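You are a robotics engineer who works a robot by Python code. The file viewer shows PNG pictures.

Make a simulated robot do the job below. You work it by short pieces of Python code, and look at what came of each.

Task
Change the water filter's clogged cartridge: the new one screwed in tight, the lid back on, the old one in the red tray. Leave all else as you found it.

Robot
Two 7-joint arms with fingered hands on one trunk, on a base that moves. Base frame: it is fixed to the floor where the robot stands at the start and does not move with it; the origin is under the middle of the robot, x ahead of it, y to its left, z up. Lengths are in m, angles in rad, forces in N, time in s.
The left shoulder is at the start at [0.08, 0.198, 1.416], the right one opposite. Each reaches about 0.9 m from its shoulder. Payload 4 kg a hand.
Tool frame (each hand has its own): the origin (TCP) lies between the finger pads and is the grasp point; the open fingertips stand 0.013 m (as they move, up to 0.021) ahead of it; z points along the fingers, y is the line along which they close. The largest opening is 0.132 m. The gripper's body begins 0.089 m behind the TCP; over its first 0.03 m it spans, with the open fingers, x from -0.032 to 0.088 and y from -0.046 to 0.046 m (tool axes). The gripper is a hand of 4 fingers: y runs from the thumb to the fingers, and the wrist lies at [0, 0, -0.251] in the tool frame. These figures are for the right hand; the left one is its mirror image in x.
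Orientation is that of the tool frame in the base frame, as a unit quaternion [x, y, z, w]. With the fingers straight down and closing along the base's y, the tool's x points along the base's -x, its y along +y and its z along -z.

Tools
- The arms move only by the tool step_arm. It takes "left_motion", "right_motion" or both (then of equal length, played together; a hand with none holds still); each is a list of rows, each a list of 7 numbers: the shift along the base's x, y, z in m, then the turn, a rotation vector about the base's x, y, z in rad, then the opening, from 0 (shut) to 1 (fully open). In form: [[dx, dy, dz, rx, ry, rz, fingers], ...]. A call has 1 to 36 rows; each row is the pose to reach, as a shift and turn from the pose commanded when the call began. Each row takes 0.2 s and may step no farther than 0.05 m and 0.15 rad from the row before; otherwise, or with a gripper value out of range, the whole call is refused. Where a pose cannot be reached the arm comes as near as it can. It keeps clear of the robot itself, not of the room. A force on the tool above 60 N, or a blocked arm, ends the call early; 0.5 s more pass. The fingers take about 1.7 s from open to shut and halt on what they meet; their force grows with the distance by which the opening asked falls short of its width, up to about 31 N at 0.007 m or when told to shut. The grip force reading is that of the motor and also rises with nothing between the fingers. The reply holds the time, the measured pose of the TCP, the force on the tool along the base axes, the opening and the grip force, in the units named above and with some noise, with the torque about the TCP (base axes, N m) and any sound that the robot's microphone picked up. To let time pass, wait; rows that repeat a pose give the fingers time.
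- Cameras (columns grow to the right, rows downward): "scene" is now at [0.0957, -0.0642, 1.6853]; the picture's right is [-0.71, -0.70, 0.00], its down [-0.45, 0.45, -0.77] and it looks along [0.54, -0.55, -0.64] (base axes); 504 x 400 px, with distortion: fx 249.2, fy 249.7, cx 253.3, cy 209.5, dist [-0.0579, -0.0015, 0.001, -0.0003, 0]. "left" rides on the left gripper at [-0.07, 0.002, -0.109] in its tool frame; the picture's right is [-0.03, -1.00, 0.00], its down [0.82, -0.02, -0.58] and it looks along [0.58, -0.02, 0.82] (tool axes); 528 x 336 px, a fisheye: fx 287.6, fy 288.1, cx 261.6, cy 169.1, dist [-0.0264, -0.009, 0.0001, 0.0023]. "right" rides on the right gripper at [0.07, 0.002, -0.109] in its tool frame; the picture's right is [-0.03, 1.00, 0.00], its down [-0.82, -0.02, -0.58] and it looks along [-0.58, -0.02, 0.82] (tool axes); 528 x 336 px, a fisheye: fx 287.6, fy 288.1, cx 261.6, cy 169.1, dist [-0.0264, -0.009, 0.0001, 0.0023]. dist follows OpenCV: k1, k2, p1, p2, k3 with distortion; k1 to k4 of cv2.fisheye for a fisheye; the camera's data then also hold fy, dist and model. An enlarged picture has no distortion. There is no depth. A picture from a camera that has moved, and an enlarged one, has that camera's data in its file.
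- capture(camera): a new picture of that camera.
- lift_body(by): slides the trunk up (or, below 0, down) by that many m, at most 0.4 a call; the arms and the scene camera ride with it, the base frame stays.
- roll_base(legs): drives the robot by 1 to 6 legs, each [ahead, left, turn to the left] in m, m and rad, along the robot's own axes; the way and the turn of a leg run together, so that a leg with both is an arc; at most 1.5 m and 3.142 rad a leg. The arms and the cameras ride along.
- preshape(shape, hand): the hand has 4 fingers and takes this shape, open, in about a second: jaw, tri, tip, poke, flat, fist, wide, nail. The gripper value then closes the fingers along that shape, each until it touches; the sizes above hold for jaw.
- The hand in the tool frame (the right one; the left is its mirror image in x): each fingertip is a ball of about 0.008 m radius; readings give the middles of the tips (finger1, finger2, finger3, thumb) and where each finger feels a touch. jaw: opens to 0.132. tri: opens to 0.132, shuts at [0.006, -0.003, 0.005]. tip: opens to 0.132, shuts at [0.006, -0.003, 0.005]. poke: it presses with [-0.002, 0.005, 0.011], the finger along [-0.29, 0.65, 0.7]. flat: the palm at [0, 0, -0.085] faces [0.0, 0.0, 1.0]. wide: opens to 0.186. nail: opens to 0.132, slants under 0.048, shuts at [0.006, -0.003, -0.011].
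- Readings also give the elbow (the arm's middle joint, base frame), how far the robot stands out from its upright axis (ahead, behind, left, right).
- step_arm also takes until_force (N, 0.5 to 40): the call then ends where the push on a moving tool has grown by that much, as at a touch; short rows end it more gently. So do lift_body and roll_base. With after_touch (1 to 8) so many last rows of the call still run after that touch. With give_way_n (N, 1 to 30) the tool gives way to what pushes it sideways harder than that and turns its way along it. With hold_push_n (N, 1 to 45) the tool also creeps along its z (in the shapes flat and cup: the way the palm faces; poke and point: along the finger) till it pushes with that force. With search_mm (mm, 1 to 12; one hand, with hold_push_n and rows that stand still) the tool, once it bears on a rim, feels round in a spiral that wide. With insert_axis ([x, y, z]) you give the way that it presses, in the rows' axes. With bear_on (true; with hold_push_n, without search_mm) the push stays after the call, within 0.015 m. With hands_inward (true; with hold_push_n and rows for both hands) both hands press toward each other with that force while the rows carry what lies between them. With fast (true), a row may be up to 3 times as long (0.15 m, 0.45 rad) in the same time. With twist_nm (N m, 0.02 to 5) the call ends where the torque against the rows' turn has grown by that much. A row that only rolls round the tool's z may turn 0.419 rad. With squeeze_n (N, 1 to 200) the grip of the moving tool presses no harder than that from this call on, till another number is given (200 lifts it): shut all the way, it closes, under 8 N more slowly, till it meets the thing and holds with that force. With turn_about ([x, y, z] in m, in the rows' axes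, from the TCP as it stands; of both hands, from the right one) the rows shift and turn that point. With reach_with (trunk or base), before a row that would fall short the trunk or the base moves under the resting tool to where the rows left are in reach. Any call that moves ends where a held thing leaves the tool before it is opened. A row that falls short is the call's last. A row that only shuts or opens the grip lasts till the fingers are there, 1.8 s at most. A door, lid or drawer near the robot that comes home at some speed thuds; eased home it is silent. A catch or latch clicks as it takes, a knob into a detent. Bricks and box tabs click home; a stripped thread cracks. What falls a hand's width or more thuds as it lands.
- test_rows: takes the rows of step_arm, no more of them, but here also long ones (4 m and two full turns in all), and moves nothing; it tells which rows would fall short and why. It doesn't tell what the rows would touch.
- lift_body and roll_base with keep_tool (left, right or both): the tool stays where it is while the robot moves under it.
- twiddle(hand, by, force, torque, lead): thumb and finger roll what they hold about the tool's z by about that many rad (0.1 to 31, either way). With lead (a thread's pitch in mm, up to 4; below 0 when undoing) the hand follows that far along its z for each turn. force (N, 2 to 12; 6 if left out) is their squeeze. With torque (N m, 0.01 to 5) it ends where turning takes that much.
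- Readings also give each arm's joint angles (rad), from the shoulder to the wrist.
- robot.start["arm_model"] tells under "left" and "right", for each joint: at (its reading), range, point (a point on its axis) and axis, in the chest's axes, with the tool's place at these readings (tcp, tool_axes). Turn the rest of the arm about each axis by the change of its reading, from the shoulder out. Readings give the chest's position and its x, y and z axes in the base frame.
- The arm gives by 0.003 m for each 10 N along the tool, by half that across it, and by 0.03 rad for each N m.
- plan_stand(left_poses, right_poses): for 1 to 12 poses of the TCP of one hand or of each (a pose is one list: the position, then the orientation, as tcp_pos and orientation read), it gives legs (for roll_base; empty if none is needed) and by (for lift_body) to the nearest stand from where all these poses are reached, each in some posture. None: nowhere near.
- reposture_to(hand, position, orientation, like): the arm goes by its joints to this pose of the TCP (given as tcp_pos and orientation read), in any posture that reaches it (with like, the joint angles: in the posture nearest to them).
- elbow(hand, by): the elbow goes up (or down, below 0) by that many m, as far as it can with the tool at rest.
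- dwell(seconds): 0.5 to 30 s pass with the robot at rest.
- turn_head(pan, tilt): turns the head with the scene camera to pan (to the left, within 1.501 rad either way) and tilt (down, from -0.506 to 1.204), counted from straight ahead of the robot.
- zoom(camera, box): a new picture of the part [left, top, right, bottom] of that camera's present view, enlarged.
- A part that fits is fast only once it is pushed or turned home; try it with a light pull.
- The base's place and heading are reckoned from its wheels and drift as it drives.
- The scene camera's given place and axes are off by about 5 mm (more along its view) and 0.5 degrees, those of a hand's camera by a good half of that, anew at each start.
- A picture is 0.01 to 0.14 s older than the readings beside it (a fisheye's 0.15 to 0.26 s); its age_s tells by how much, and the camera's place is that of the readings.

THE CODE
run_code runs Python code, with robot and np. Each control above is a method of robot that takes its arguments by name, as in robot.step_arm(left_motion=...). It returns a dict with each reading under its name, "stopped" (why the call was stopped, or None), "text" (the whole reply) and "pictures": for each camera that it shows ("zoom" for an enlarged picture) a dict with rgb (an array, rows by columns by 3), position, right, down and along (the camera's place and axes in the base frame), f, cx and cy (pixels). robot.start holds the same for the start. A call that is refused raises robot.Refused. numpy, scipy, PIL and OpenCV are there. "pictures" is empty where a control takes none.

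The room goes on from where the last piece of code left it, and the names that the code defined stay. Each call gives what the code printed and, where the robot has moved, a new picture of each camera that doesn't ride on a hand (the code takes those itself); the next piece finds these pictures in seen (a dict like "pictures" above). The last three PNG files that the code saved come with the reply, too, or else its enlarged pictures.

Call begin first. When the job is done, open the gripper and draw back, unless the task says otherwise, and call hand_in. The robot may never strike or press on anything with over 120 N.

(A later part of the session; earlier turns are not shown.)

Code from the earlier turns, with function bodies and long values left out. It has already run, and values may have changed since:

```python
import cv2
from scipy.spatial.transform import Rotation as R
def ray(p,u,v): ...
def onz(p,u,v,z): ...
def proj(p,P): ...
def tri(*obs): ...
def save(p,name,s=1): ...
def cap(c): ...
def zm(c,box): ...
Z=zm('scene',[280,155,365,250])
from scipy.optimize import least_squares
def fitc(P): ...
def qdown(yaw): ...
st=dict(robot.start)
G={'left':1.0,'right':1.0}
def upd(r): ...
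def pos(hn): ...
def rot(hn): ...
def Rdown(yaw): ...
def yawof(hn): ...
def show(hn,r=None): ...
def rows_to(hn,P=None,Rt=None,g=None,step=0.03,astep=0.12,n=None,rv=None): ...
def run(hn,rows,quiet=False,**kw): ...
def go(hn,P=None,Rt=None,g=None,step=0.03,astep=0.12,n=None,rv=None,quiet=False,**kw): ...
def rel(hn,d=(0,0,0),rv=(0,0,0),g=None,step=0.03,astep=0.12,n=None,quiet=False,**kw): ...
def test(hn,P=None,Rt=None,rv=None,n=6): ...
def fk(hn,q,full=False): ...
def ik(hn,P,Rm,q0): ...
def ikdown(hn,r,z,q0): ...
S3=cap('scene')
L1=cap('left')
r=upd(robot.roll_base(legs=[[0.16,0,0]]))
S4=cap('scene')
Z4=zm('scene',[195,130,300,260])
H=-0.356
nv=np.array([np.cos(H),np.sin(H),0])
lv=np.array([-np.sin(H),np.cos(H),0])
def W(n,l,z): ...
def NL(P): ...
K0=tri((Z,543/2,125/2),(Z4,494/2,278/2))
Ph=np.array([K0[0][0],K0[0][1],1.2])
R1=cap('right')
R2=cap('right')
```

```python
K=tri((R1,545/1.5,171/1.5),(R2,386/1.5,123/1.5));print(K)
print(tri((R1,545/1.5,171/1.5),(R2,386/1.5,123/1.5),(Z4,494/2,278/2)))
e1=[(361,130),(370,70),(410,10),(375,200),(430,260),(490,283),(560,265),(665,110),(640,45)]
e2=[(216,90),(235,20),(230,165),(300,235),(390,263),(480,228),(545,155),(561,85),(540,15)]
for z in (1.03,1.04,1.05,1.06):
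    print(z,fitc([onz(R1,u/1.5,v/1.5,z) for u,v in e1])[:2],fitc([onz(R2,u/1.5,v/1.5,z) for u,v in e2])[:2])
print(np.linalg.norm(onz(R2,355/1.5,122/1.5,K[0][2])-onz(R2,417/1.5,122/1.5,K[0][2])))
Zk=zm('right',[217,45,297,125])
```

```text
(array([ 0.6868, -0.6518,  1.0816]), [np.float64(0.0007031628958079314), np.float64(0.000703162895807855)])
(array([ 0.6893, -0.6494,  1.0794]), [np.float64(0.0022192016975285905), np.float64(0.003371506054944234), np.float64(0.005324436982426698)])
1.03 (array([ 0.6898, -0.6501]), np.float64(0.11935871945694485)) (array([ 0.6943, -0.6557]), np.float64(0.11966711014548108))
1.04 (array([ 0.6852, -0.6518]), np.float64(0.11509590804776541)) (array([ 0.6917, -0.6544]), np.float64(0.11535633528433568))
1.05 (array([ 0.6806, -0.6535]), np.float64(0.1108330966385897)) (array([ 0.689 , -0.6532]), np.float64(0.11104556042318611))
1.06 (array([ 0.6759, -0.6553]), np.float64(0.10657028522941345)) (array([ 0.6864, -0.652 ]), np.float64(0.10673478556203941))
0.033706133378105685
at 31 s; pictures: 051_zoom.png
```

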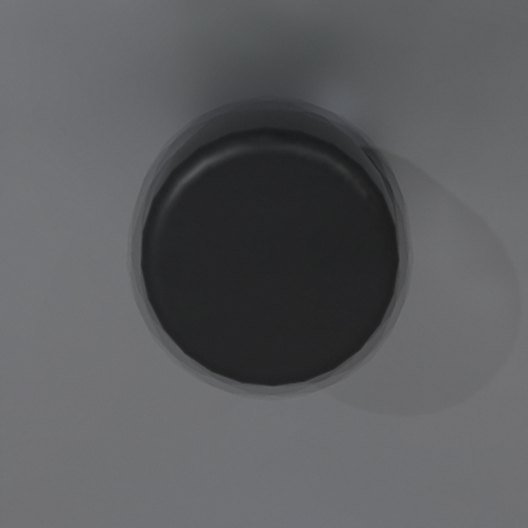

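```python
go('left',W(0.83,-0.08,1.14),Rdown(H+np.pi/2))
go('right',[0.689,-0.651,1.12],Rdown(H),g=0.5)
R3=cap('right');save(R3,'a.png',1.5)
L2=cap('left');save(L2,'b.png',1.5)
```

```text
left t 35.1 pos [ 0.7485 -0.3668  1.1407] yaw 1.210 z [-0.0072 -0.0001 -1.    ] F [0.0, 0.0, 0.2] M [0.02, 0.0, -0.01] gap 0.132 gf 0.1 q [0.213, 0.204, 1.36, 0.424, 2.042, 2.642, -1.318] STOP: None
right t 36.2 pos [ 0.6897 -0.6519  1.1196] yaw -0.358 z [-0.0016  0.0023 -1.    ] F [0.1, -0.9, 0.2] M [-0.02, -0.01, -0.02] gap 0.0852 gf 0.1 q [-0.38, 0.618, 0.778, 0.525, 2.173, 2.48, 0.983] STOP: None
at 36 s; pictures: scene, a.png, b.png
```

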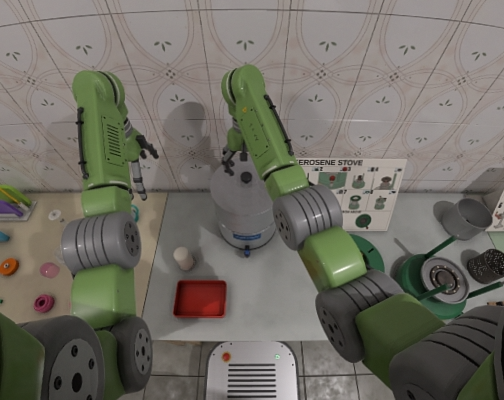

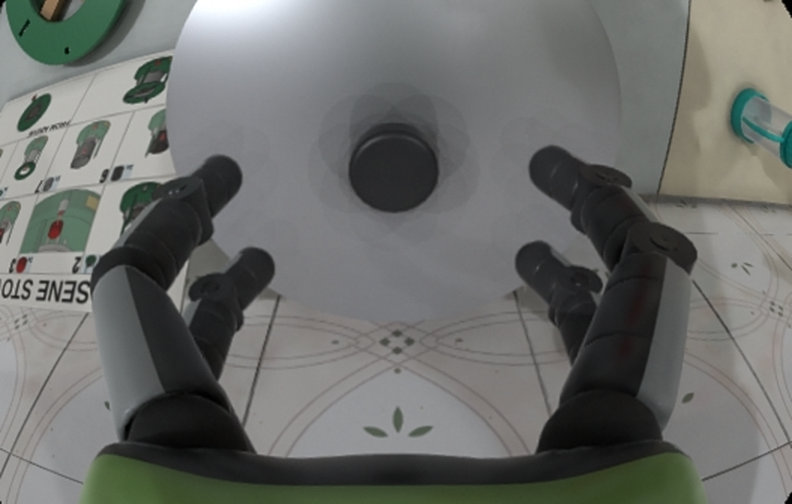

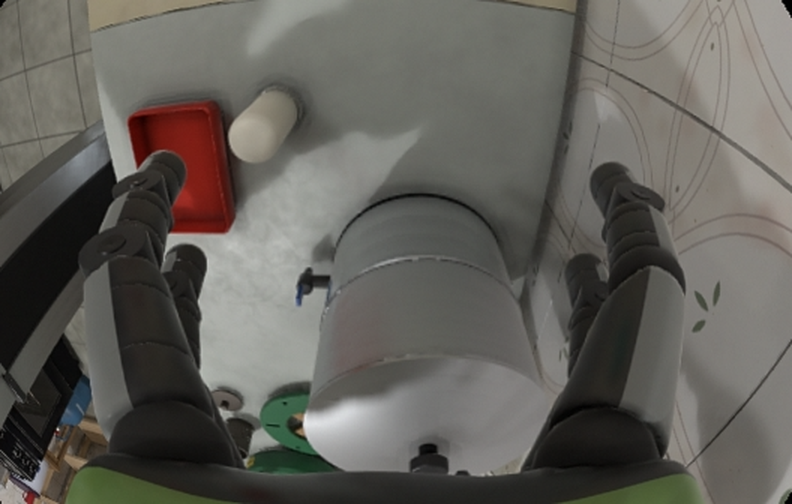

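```python
Rl=R.from_rotvec(-0.35*nv)*Rdown(H+np.pi/2)
test('left',W(0.85,-0.10,1.07),Rl)
go('left',W(0.85,-0.10,1.07),Rl)
L3=cap('left');save(L3,'a.png',1.5)
c=proj(L3,[0.689,-0.651,1.07])[0];print(c)
ZL=zm('left',[int(c[0]-60),int(c[1]-60),int(c[0]+60),int(c[1]+60)]);save(ZL,'b.png',1.5)
print(tri((R3,394/1.5,174/1.5),(R2,386/1.5,123/1.5),(R1,545/1.5,171/1.5)))
```

```text
every row is in reach
left fingertips at the last pose, as now bent (base frame): [[0.698, -0.35, 1.059], [0.686, -0.382, 1.071], [0.825, -0.433, 1.071], [0.837, -0.401, 1.059]]
left t 37.6 pos [ 0.7619 -0.3888  1.0702] yaw 1.219 z [-0.1193 -0.3209 -0.9396] F [0.2, 0.2, 0.7] M [-0.02, -0.03, -0.01] gap 0.132 gf 0.1 q [0.332, 0.339, 0.977, 0.511, 2.522, 2.484, -1.194] STOP: None
[272.1428 283.5276]
Traceback (most recent call last):
  File "code15", line 7, in <module>
    ZL=zm('left',[int(c[0]-60),int(c[1]-60),int(c[0]+60),int(c[1]+60)]);save(ZL,'b.png',1.5)
  File "code2", line 44, in zm
    return robot.zoom(camera=c,box=box)['pictures']['zoom']
           ~~~~~~~~~~^^^^^^^^^^^^^^^^^^
Refused: 343 is not a number from 0 to 336
at 38 s; pictures: scene, a.png
```

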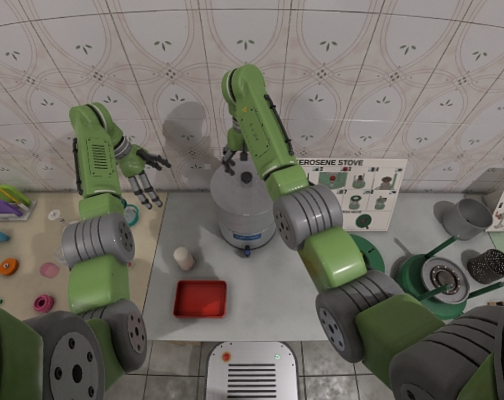

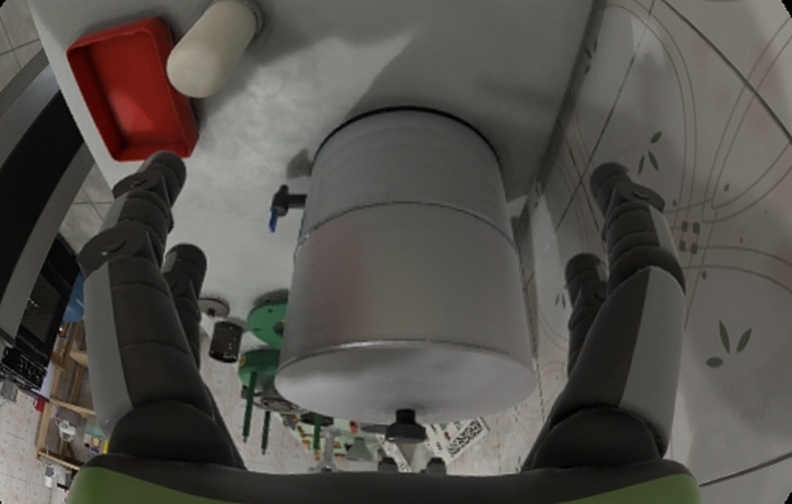

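```python
def zat(c,P,half=50,p=None):
    p=p or cap(c);u,v=proj(p,P)[0];h,w=p['rgb'].shape[:2]
    u=int(np.clip(u,half,w-half));v=int(np.clip(v,half,h-half))
    return zm(c,[u-half,v-half,u+half,v+half])
ZL=zat('left',[0.689,-0.651,1.07],45,L3)
im=ZL['rgb'].copy()
for z in np.arange(1.03,1.11,0.01):
    u,v=proj(ZL,[0.689,-0.651,z])[0];cv2.circle(im,(int(u),int(v)),2,(255,0,0),-1);cv2.putText(im,'%.2f'%z,(int(u)+90,int(v)),0,0.4,(255,255,0))
save(im,'b.png',1.5)
print(tri((R3,394/1.5,174/1.5),(R2,386/1.5,123/1.5),(R1,545/1.5,171/1.5)))
```

```text
(array([ 0.6875, -0.6515,  1.0806]), [np.float64(0.0006490880347403), np.float64(0.0008454030989333809), np.float64(0.0007611583192246432)])
at 38 s; pictures: b.png
```

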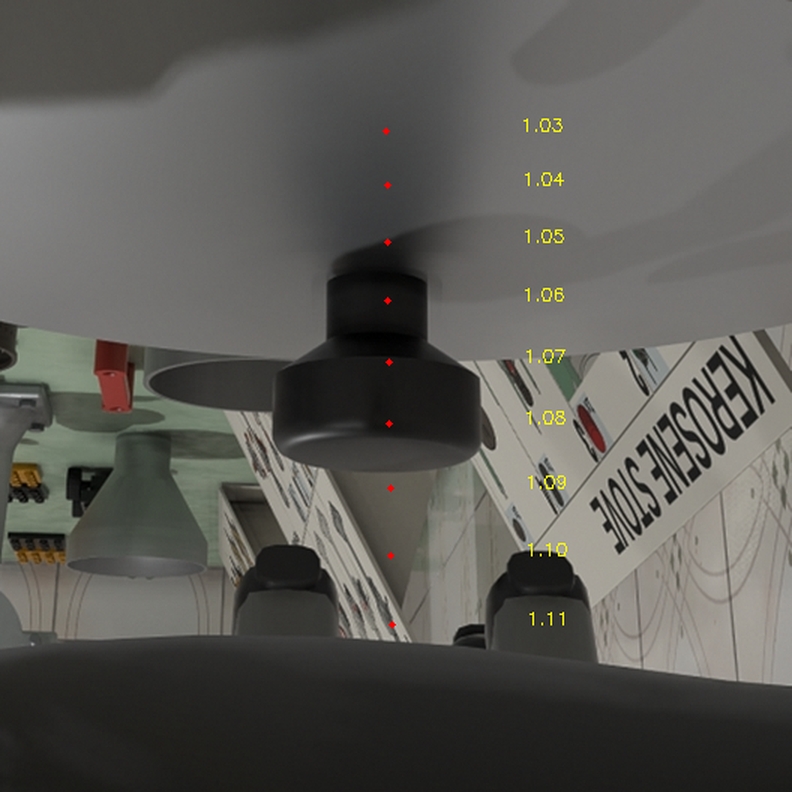

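```python
go('right',[0.6875,-0.6515,1.077],Rdown(H),g=0.45,step=0.01,until_force=5)
print(st['right_fingertips'])
r=rel('right',g=0.0,n=1,squeeze_n=25)
r=upd(robot.dwell(seconds=0.6));print(r['text'])
R4=cap('right');save(R4,'a.png',1.5)
ZL=zat('left',[0.689,-0.651,1.07],55,L3);save(ZL,'b.png',1.2)
```

```text
right t 39.7 pos [ 0.6863 -0.6525  1.0786] yaw -0.358 z [-0.002   0.0004 -1.    ] F [-0.2, -0.1, 0.3] M [-0.02, -0.02, 0.01] gap 0.0587 gf 0.1 q [-0.38, 0.576, 0.691, 0.604, 2.243, 2.384, 1.052] STOP: None
[[0.018, 0.0379, 0.0048], [-0.0178, 0.0383, 0.005], [-0.018, -0.0383, 0.0048], [0.0174, -0.0373, 0.0052]]
right t 42.5 pos [ 0.6864 -0.6532  1.0768] yaw -0.358 z [-0.002   0.0004 -1.    ] F [0.1, 0.0, -0.3] M [0.03, -0.01, -0.03] gap 0.0136 gf 18.0 q [-0.38, 0.576, 0.688, 0.606, 2.246, 2.381, 1.056] STOP: None
    right_touch [[0.0136, 0.008, 0.0039], [-0.0149, 0.0107, 0.0042], [-0.0151, -0.0113, 0.0042], [0.0148, -0.0068, 0.0023]]
time: 43.0
left_tcp_pos: [0.7617, -0.3893, 1.0699]
left_orientation: [-0.564, 0.807, -0.1, -0.142]
left_wrist_force: [-0.1, -0.5, 0.7]
left_mean force: [0.31, -0.03, -0.26]
left_moment: [0.02, 0.02, 0.03]
left_finger_gap: 0.132
left_grip_force: 0.1
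left_shape: jaw
left_fingertips: [[-0.0175, 0.0735, 0.0046], [0.0179, 0.0737, 0.0047], [0.0179, -0.0748, 0.0043], [-0.0181, -0.0741, 0.0046]]
left_joint angles: [0.332, 0.337, 0.976, 0.517, 2.525, 2.478, -1.19]
left_elbow: [0.4834, -0.2987, 1.2659]
right_tcp_pos: [0.6864, -0.6532, 1.0769]
right_orientation: [0.178, 0.984, 0.0, -0.001]
right_wrist_force: [0.3, 0.0, 0.2]
right_mean force: [-0.49, 0.5, -0.08]
right_moment: [0.0, 0.0, 0.01]
right_finger_gap: 0.0136
right_grip_force: 17.6
right_shape: jaw
right_fingertips: [[0.018, 0.0114, 0.0041], [-0.0179, 0.0138, 0.0048], [-0.018, -0.0149, 0.005], [0.0193, -0.0097, 0.0029]]
right_touch: [[0.0136, 0.0083, 0.0039], [-0.0152, 0.0119, 0.0033], [-0.0151, -0.0115, 0.004], [0.0154, -0.0069, 0.0029]]
right_joint angles: [-0.38, 0.576, 0.688, 0.606, 2.246, 2.381, 1.056]
right_elbow: [0.3804, -0.6611, 1.275]
trunk travel left (down, up): [-0.84, 0.0]
robot x, y, heading: [0.1104, -0.4493, -0.356]
stands out: [0.671, 0.275, 0.428, 0.284]
chest position: [0.1164, -0.4527, 1.4322]
chest axes: [[0.9368, -0.3497, -0.0035], [0.3497, 0.9368, -0.0012], [0.0037, -0.0001, 1.0]]
head pan, tilt: [-0.002, 1.0]
at 43 s; pictures: scene, a.png, b.png
```

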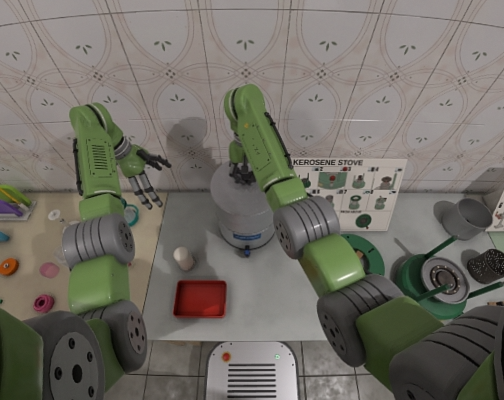

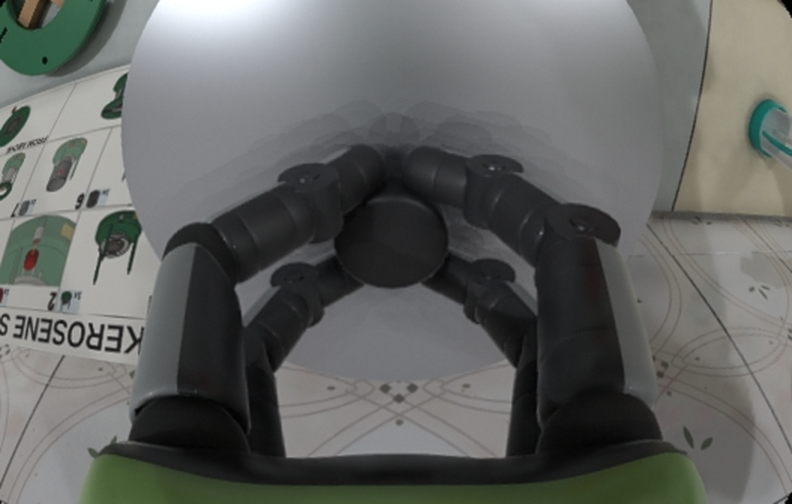

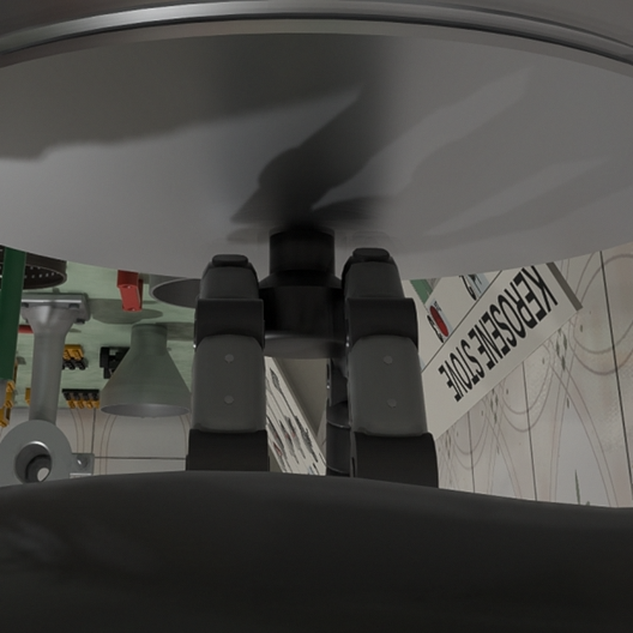

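```python
LID0=(pos('right').copy(),rot('right'))
r=rel('right',[0,0,0.012],step=0.003,until_force=15)
r=upd(robot.dwell(seconds=0.6));print(r['right_mean force'],r['right_touch'],r['right_moment'])
save(cap('left'),'a.png',1.5)
```

```text
right t 44.6 pos [ 0.6877 -0.6509  1.0907] yaw -0.358 z [-0.002   0.0004 -1.    ] F [-0.3, 0.3, -1.9] M [0.04, 0.04, -0.02] gap 0.0109 gf 24.6 q [-0.382, 0.581, 0.742, 0.557, 2.232, 2.4, 1.044] STOP: None
    right_touch [[0.0163, 0.003, 0.0013], [-0.0179, 0.0075, 0.0002], [-0.0177, -0.0101, -0.0003], None]
[0.38, 0.08, -2.62] [[0.0164, 0.0031, 0.0005], [-0.018, 0.008, -0.0001], [-0.0187, -0.0102, -0.0004], None] [0.0, 0.01, 0.0]
at 45 s; pictures: scene, a.png
```

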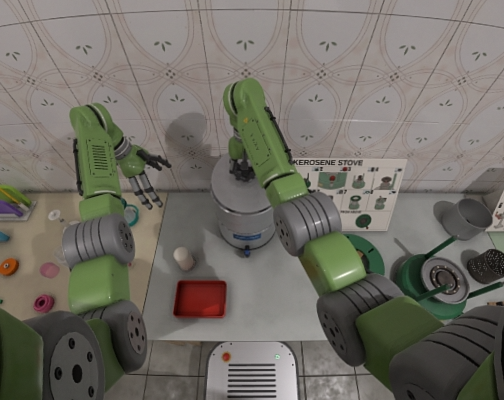

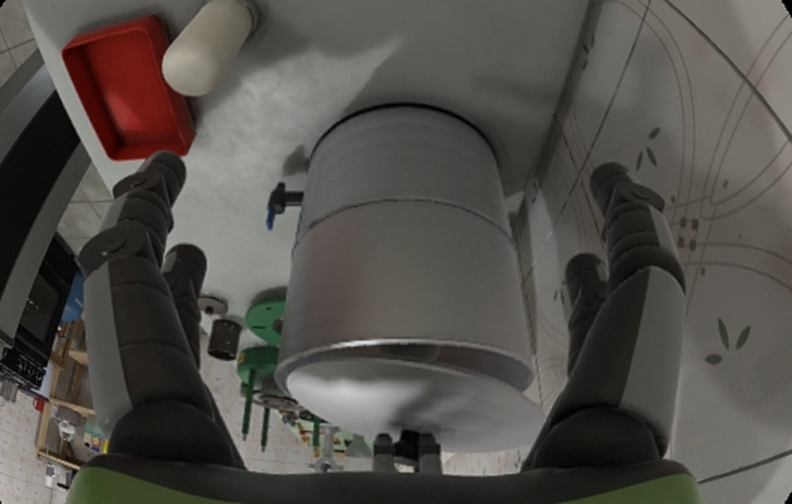

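```python
R5=cap('right');save(R5,'a.png',1.5)
ZL=zm('left',[175,190,375,336]);save(ZL,'b.png',1.8)
Zs=zm('scene',[195,130,300,260]);save(Zs,'c.png',1.5)
print(st['right_fingertips'])
```

```text
[[0.018, 0.0057, 0.002], [-0.0184, 0.0079, 0.0016], [-0.0175, -0.0093, 0.0022], [0.0194, -0.0043, 0.0011]]
at 45 s; pictures: a.png, b.png, c.png
```

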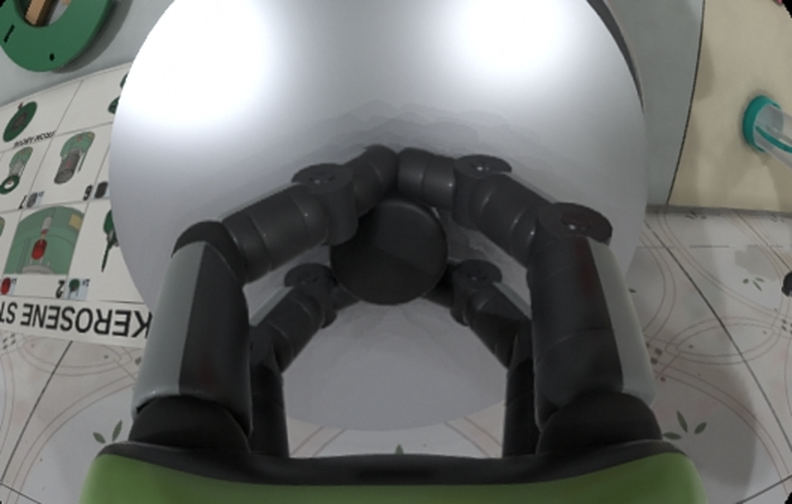

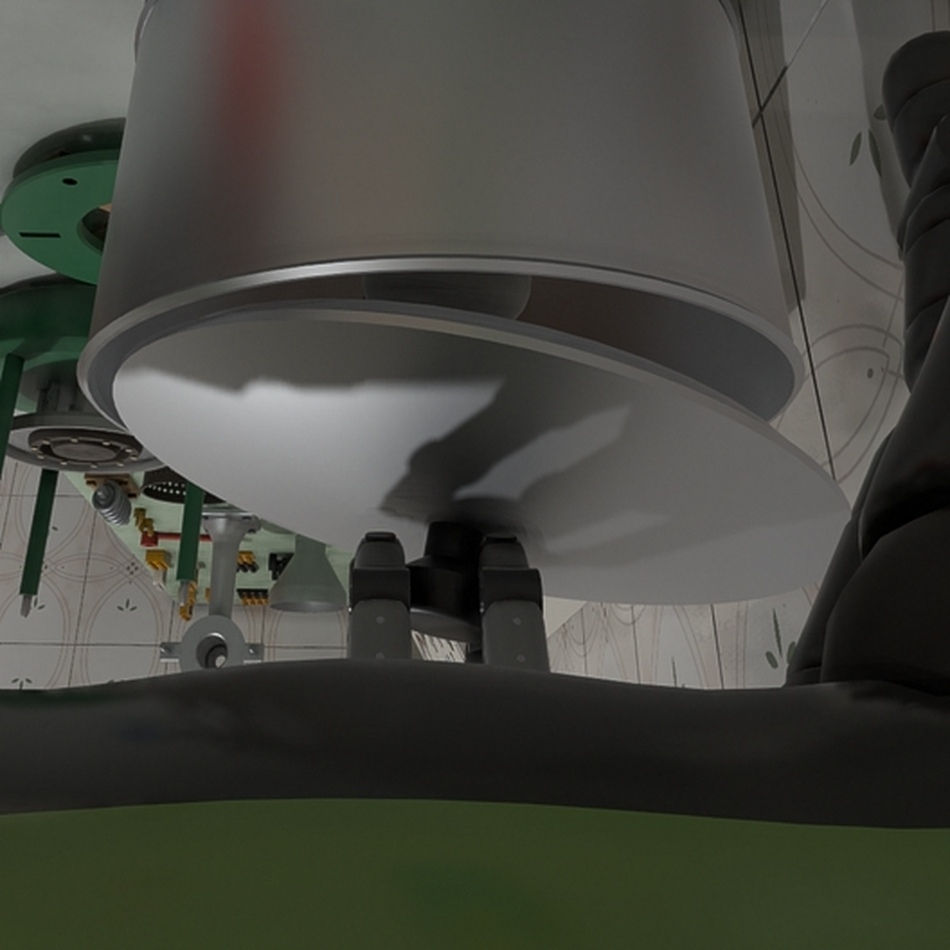

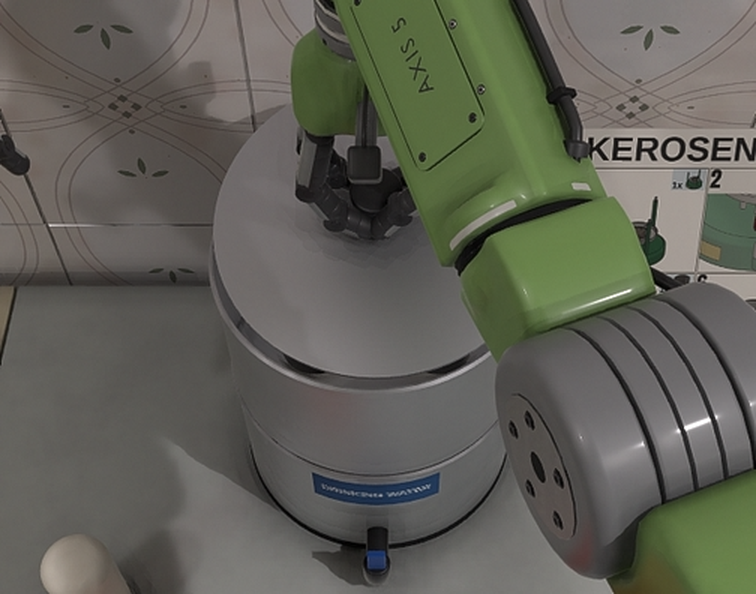

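```python
r=rel('right',[0,0,0.055],step=0.006,until_force=10)
for nm,(u,v,z) in {'trayR':(452,600,0.8),'trayFR':(452,561,0.8),'trayNL':(346,635,0.8),'trayFL':(354,561,0.8),'plateL':(642,515,0.79),'plateNL':(665,565,0.79),'disc':(675,632,0.78),'tap':(493,512,0.8),'edge':(560,682,0.77),'board':(570,462,0.77)}.items(): print(nm,NL(onz(S4,u/2,v/2,z)))
save(cap('right'),'a.png',1.5)
save(cap('left'),'b.png',1.5)
```

```text
right t 48.6 pos [ 0.687  -0.6513  1.1445] yaw -0.358 z [-0.0016  0.0023 -1.    ] F [0.4, -0.3, -2.2] M [0.04, 0.0, -0.01] gap 0.0108 gf 24.5 q [-0.38, 0.621, 0.867, 0.461, 2.124, 2.543, 0.934] STOP: None
    right_touch [[0.0156, 0.0037, 0.0004], [-0.0183, 0.0081, 0.0013], [-0.0181, -0.0103, 0.001], None]
trayR [ 0.5625 -0.2929  0.8   ]
trayFR [ 0.6296 -0.2893  0.8   ]
trayNL [ 0.505  -0.1201  0.8   ]
trayFL [ 0.6289 -0.1148  0.8   ]
plateL [ 0.7183 -0.6416  0.79  ]
plateNL [ 0.6231 -0.6697  0.79  ]
disc [ 0.5112 -0.6716  0.78  ]
tap [ 0.7217 -0.3608  0.8   ]
edge [ 0.4378 -0.4727  0.77  ]
board [ 0.8416 -0.516   0.77  ]
at 49 s; pictures: scene, a.png, b.png
```

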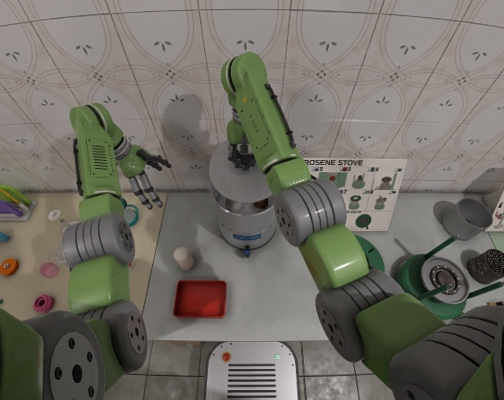

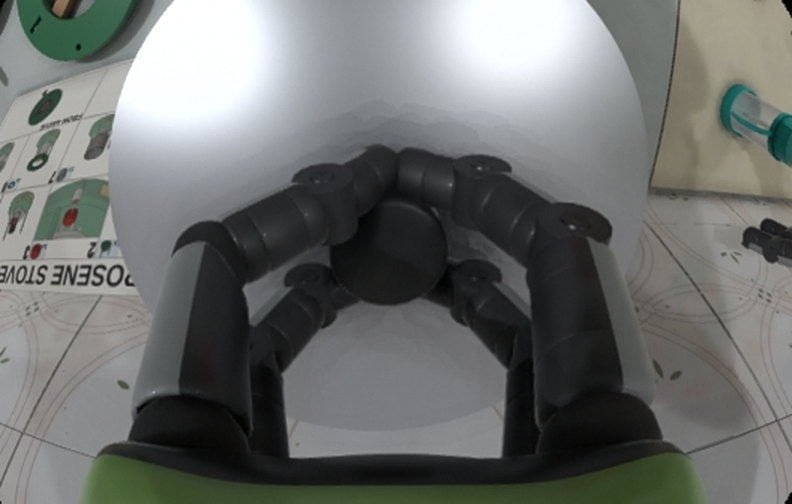

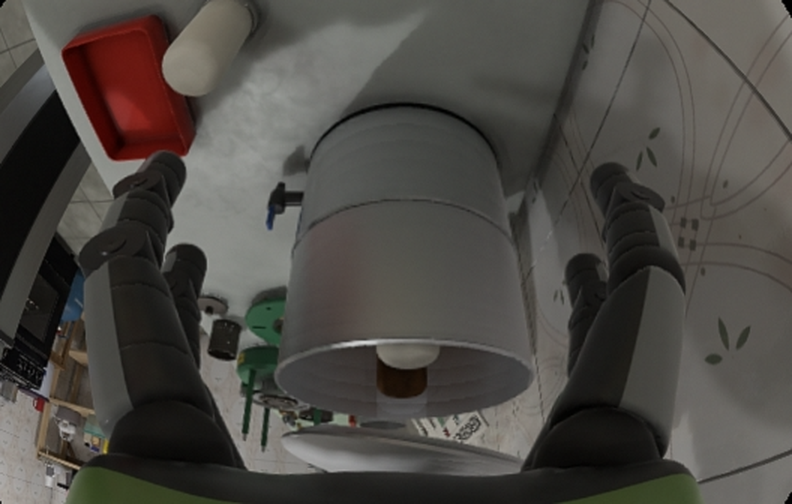

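```python
def path_rows(hn,pts,Rs=None,step=0.02,astep=0.08,g=None):
    P0=pos(hn);R0_=rot(hn);rows=[];pp=P0;rp=R0_
    if g is None:g=G[hn]
    for i,P in enumerate(pts):
        P=np.array(P);Rt=rp if Rs is None or Rs[i] is None else Rs[i]
        rv=(Rt*rp.inv()).as_rotvec()
        n=int(max(1,np.ceil(np.linalg.norm(P-pp)/step),np.ceil(np.linalg.norm(rv)/astep)))
        for k in range(1,n+1):
            Pk=pp+(P-pp)*k/n;Rk=R.from_rotvec(rv*k/n)*rp
            rows.append([float(x) for x in [*(Pk-P0),*(Rk*R0_.inv()).as_rotvec(),g]])
        pp=P;rp=Rt
    return rows
rows=path_rows('right',[W(0.73,-0.58,1.125),W(0.68,-0.58,1.0),W(0.595,-0.48,0.92)])
print(len(rows));t=robot.test_rows(right_motion=rows)['text'];print(t)
if t.startswith('every'):
    run('right',rows)
Z5=zm('scene',[205,140,290,225]);save(Z5,'a.png',1.8)
save(cap('right'),'b.png',1.5)
```

```text
28
right hand would fall short: row 12, 13 (row 12: joint 3, 6 at its end (1 is at the shoulder); short by 0.008 m and 0.0 rad; another posture of the arm reaches the last pose; with reach_with the robot looks for a place from which the rows are in reach)
right fingertips at the last pose, as now bent (base frame): [[0.376, -0.646, 0.918], [0.41, -0.657, 0.918], [0.405, -0.671, 0.918], [0.37, -0.654, 0.919]]
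at 49 s; pictures: scene, a.png, b.png
```

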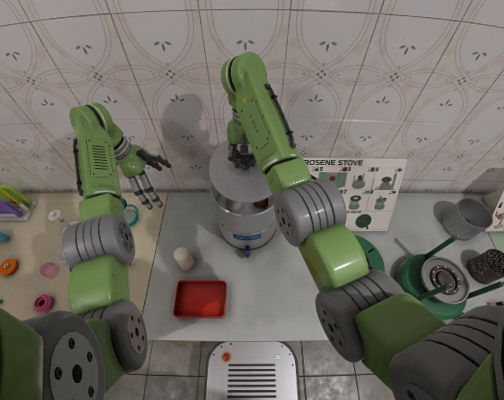

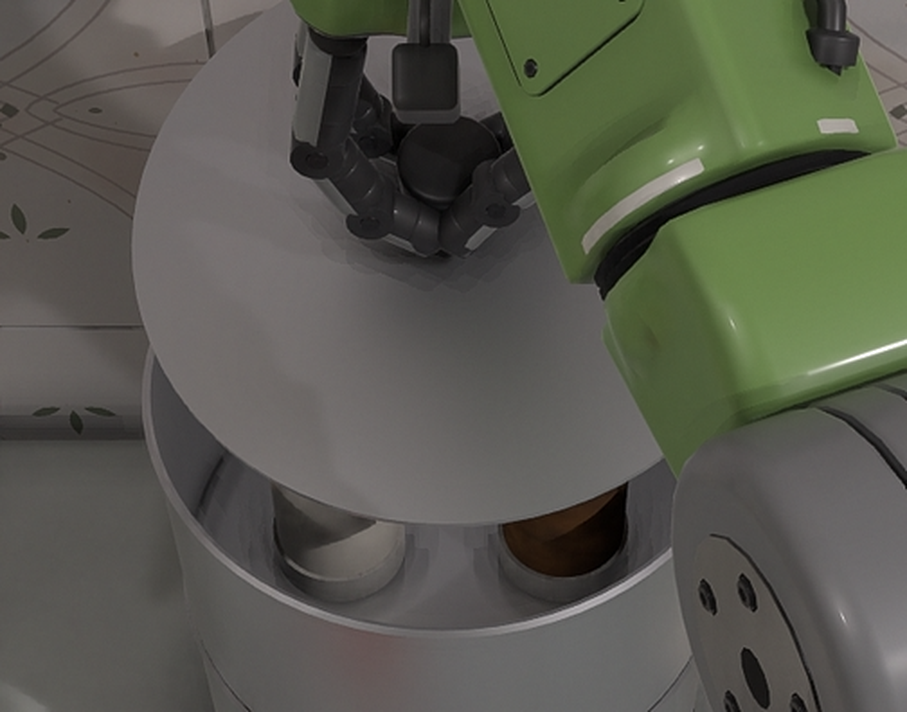

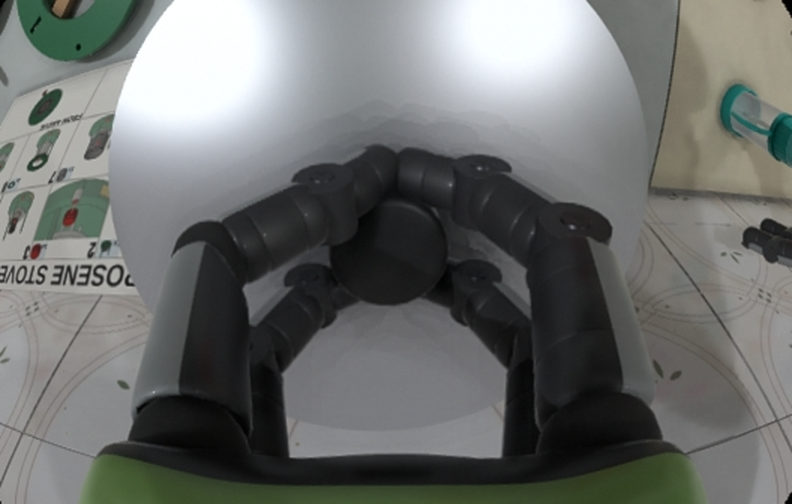

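```python
rows=path_rows('right',[W(0.755,-0.61,1.125),W(0.69,-0.59,1.0),W(0.595,-0.48,0.92)])
print(len(rows));t=robot.test_rows(right_motion=rows)['text'];print(t)
if t.startswith('every'):
    run('right',rows)
Z5=zm('scene',[205,140,290,225]);save(Z5,'a.png',1.8)
save(cap('right'),'b.png',1.5)
```

```text
31
every row is in reach
right fingertips at the last pose, as now bent (base frame): [[0.376, -0.646, 0.918], [0.41, -0.657, 0.918], [0.405, -0.671, 0.918], [0.37, -0.654, 0.919]]
right t 55.4 pos [ 0.3913 -0.6574  0.9216] yaw -0.358 z [-0.002   0.0004 -1.    ] F [0.2, -0.1, -2.0] M [0.02, -0.02, -0.01] gap 0.0109 gf 25.0 q [-0.384, -0.703, 0.93, 1.559, 2.34, 2.238, 1.154] STOP: None
    right_touch [None, [-0.0191, 0.0079, 0.0015], [-0.0183, -0.0093, 0.0009], None]
at 55 s; pictures: scene, a.png, b.png
```

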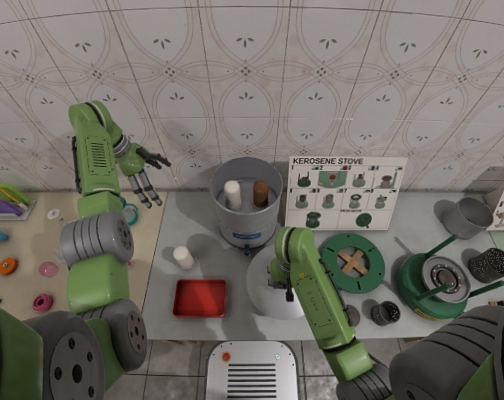

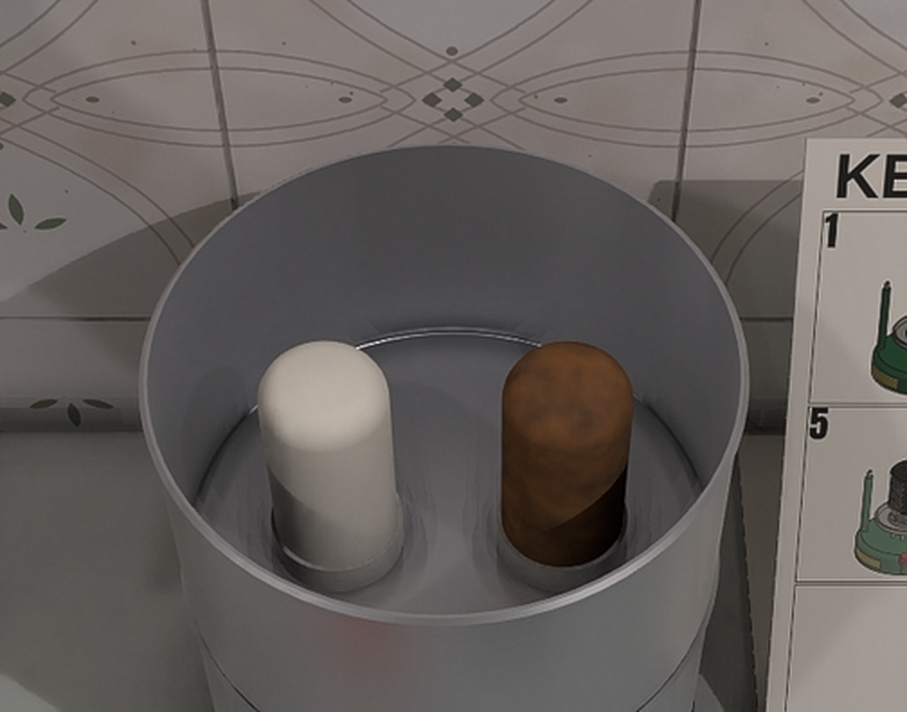

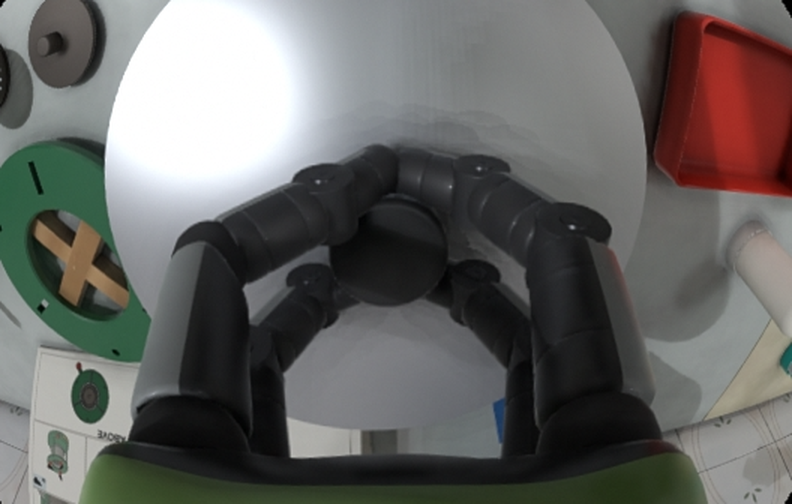

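```python
R6=cap('right')
def fit3d(obs,rad,c0,n0=(0,0),fixr=True):
    rays=[ray(p,u,v) for p,u,v in obs]
    def f(x):
        c=x[:3];nn=np.array([x[3],x[4],1.]);nn/=np.linalg.norm(nn);rr=rad if fixr else x[5]
        return [np.linalg.norm(o+d*((c-o)@nn)/(d@nn)-c)-rr for o,d in rays]
    s=least_squares(f,np.r_[c0,n0] if fixr else np.r_[c0,n0,rad]);nn=np.array([s.x[3],s.x[4],1.]);nn/=np.linalg.norm(nn)
    return s.x[:3],nn,(rad if fixr else s.x[5]),np.abs(s.fun).max()
e=[(105,170),(115,90),(150,15),(120,260),(140,310),(300,408),(390,429),(480,415),(646,150),(635,75),(603,5),(643,210)]
c,nn,_,err=fit3d([(R6,u/1.5,v/1.5) for u,v in e],0.118,pos('right')-[0,0,0.04],-0.2*nv[:2])
print(NL(c),NL(nn),err,NL(c-pos('right')))
e=[(122,110),(135,50),(157,3),(130,200),(155,255),(290,360),(390,382),(490,363),(662,130),(650,60),(630,10),(655,200)]
print([NL(x) if np.ndim(x) else x for x in fit3d([(R4,u/1.5,v/1.5) for u,v in e],0.118,[0.69,-0.65,1.04])])
```

```text
[ 0.5719 -0.4936  0.8754] [-0.5535 -0.0099  0.8328] 0.004600417776419452 [-0.0239 -0.0138 -0.0462]
[array([ 0.8773, -0.3734,  1.0363]), array([ 0.0133, -0.0153,  0.9998]), 0.118, np.float64(0.00168699986012881)]
at 55 s; pictures: none, as the robot has not moved
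```

```python
L4=cap('left');save(L4,'a.png',1.5)
ZL=zat('left',pos('right')-[0,0,0.04],70,L4);save(ZL,'b.png',1.5)
Zs=zm('scene',[230,225,330,325]);save(Zs,'c.png',1.5)
```

```text
at 55 s; pictures: a.png, b.png, c.png
```

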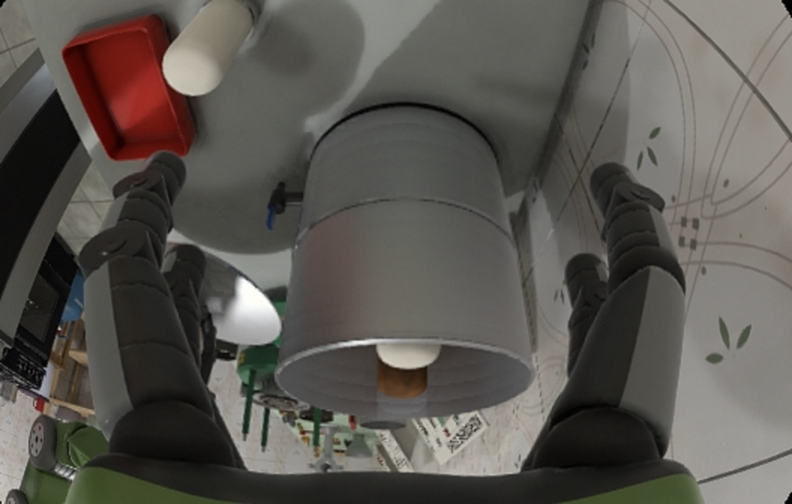

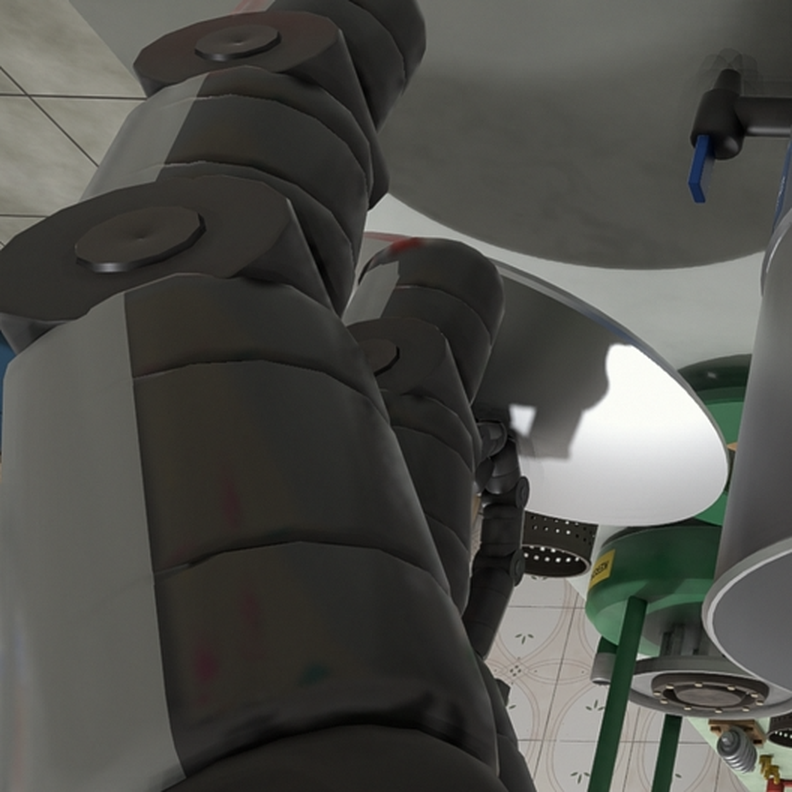

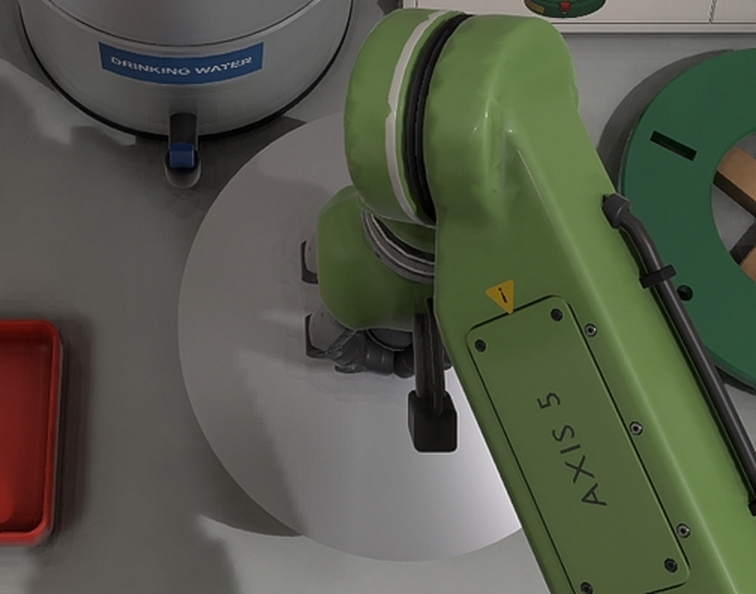

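```python
obs=[(ZL,u/1.5,v/1.5) for u,v in [(520,275),(600,318),(680,385),(728,465),(700,512),(630,524),(540,513)]]
obs+=[(Zs,u/1.5,v/1.5) for u,v in [(330,114),(250,160),(200,230),(178,330),(200,430),(270,515),(400,561),(490,543)]]
obs+=[(R6,u/1.5,v/1.5) for u,v in [(105,170),(115,90),(150,15),(120,260),(300,408),(390,429),(480,415),(646,150),(635,75),(603,5)]]
c,nn,rr,err=fit3d(obs,0.118,pos('right')-[0,0,0.04],-0.2*nv[:2],fixr=False)
print(NL(c),NL(nn),rr,err,NL(c-pos('right')))
```

```text
[ 0.6004 -0.482   0.8909] [-0.2131  0.0993  0.972 ] 0.11668723745204795 0.009440103260300758 [ 0.0045 -0.0022 -0.0307]
at 55 s; pictures: none, as the robot has not moved
```

```python
Rt=R.from_rotvec(0.05*nv+0.21*lv)*rot('right')
rows=path_rows('right',[W(0.595,-0.475,0.86)],[Rt],step=0.01,astep=0.04)
t=robot.test_rows(right_motion=rows)['text'];print(t)
if t.startswith('every'):
    run('right',rows)
    r=rel('right',[0,0,-0.07],step=0.003,until_force=4)
    r=upd(robot.dwell(seconds=0.6));print(r['right_mean force'],r.get('right_touch'),r['right_moment'])
L4=cap('left')
ZL=zat('left',pos('right')-[0,0,0.04],70,L4);save(ZL,'b.png',1.2)
save(cap('right'),'a.png',1.5)
```

```text
every row is in reach
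right fingertips at the last pose, as now bent (base frame): [[0.376, -0.641, 0.861], [0.41, -0.652, 0.853], [0.405, -0.666, 0.854], [0.371, -0.65, 0.862]]
right t 57.2 pos [ 0.3901 -0.6538  0.8599] yaw -0.357 z [-0.1804  0.1209 -0.9761] F [0.5, 0.3, -3.1] M [0.04, 0.02, 0.06] gap 0.0109 gf 25.0 q [-0.3, -0.489, 0.813, 1.285, 2.447, 2.248, 1.073] STOP: None
    right_touch [None, [-0.0191, 0.0086, 0.0007], [-0.0177, -0.0095, 0.0013], None]
right t 61.0 pos [ 0.3907 -0.6534  0.8177] yaw -0.356 z [-0.1663  0.1224 -0.9785] F [0.4, -0.1, -1.1] M [0.06, -0.07, 0.01] gap 0.0103 gf 25.1 q [-0.297, -0.415, 0.682, 1.239, 2.557, 2.07, 1.162] STOP: stopped in row 16 (right hand): the force on the tool changed by as much as was asked; the commanded pose now lies on the row's line, as far along as the tool got
    right_touch [None, [-0.0184, 0.0064, 0.001], [-0.0181, -0.0072, 0.0007], None]
[-0.45, 0.06, -0.84] [[0.0172, 0.0024, 0.0007], [-0.0191, 0.0065, 0.0011], [-0.0188, -0.0073, 0.0016], None] [0.05, -0.16, -0.05]
at 62 s; pictures: scene, b.png, a.png
```

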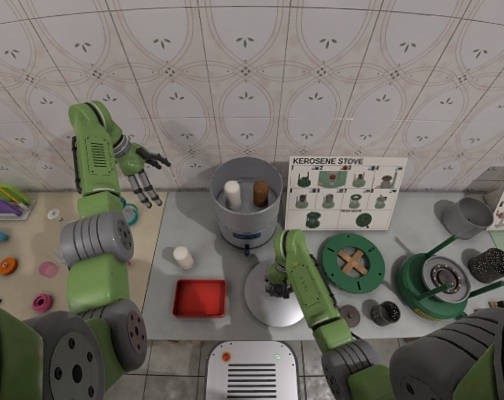

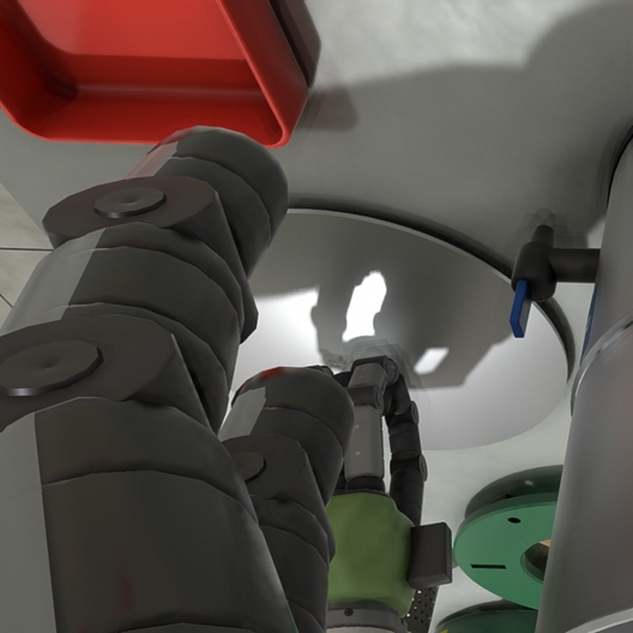

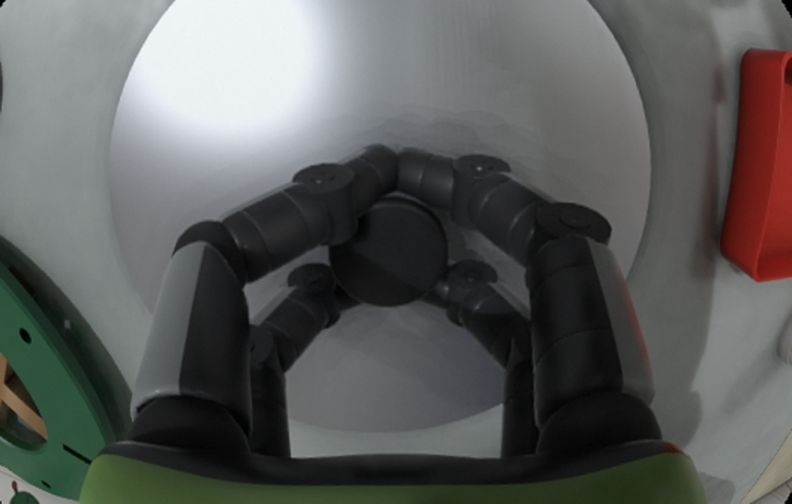

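```python
r=rel('right',[0,0,-0.004],step=0.001,until_force=3)
r=run('right',[[0,0,0,0,0,0,g] for g in (0.1,0.15,0.2,0.3,0.45)])
save(cap('right'),'a.png',1.5)
go('right',pos('right')+[0,0,0.07]+0.01*nv,Rdown(H),step=0.015)
R7=cap('right');save(R7,'b.png',1.5)
```

```text
right t 62.9 pos [ 0.39   -0.654   0.8183] yaw -0.354 z [-0.1703  0.1229 -0.9777] F [0.0, 0.4, -2.1] M [0.06, -0.13, 0.03] gap 0.0102 gf 25.1 q [-0.295, -0.415, 0.682, 1.237, 2.553, 2.073, 1.157] STOP: stopped in row 4 (right hand): the force on the tool changed by as much as was asked; the commanded pose now lies on the row's line, as far along as the tool got
    right_touch [[0.0177, 0.0021, 0.0011], [-0.0184, 0.0058, 0.0013], [-0.0182, -0.0088, 0.0012], None]
right t 66.4 pos [ 0.3914 -0.655   0.8216] yaw -0.362 z [-0.1706  0.1077 -0.9794] F [-0.8, -3.4, 8.9] M [-0.41, -0.03, -0.08] gap 0.058 gf 0.0 q [-0.304, -0.414, 0.691, 1.236, 2.527, 2.089, 1.166] STOP: None
    right_touch [None, None, [-0.0223, -0.0325, 0.0134], None]
right t 67.9 pos [ 0.3997 -0.6571  0.8884] yaw -0.350 z [-0.0022  0.0105 -0.9999] F [0.9, 0.1, 0.4] M [-0.01, 0.03, 0.03] gap 0.0595 gf 0.0 q [-0.375, -0.611, 0.819, 1.51, 2.421, 2.128, 1.21] STOP: None
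at 68 s; pictures: scene, a.png, b.png
```

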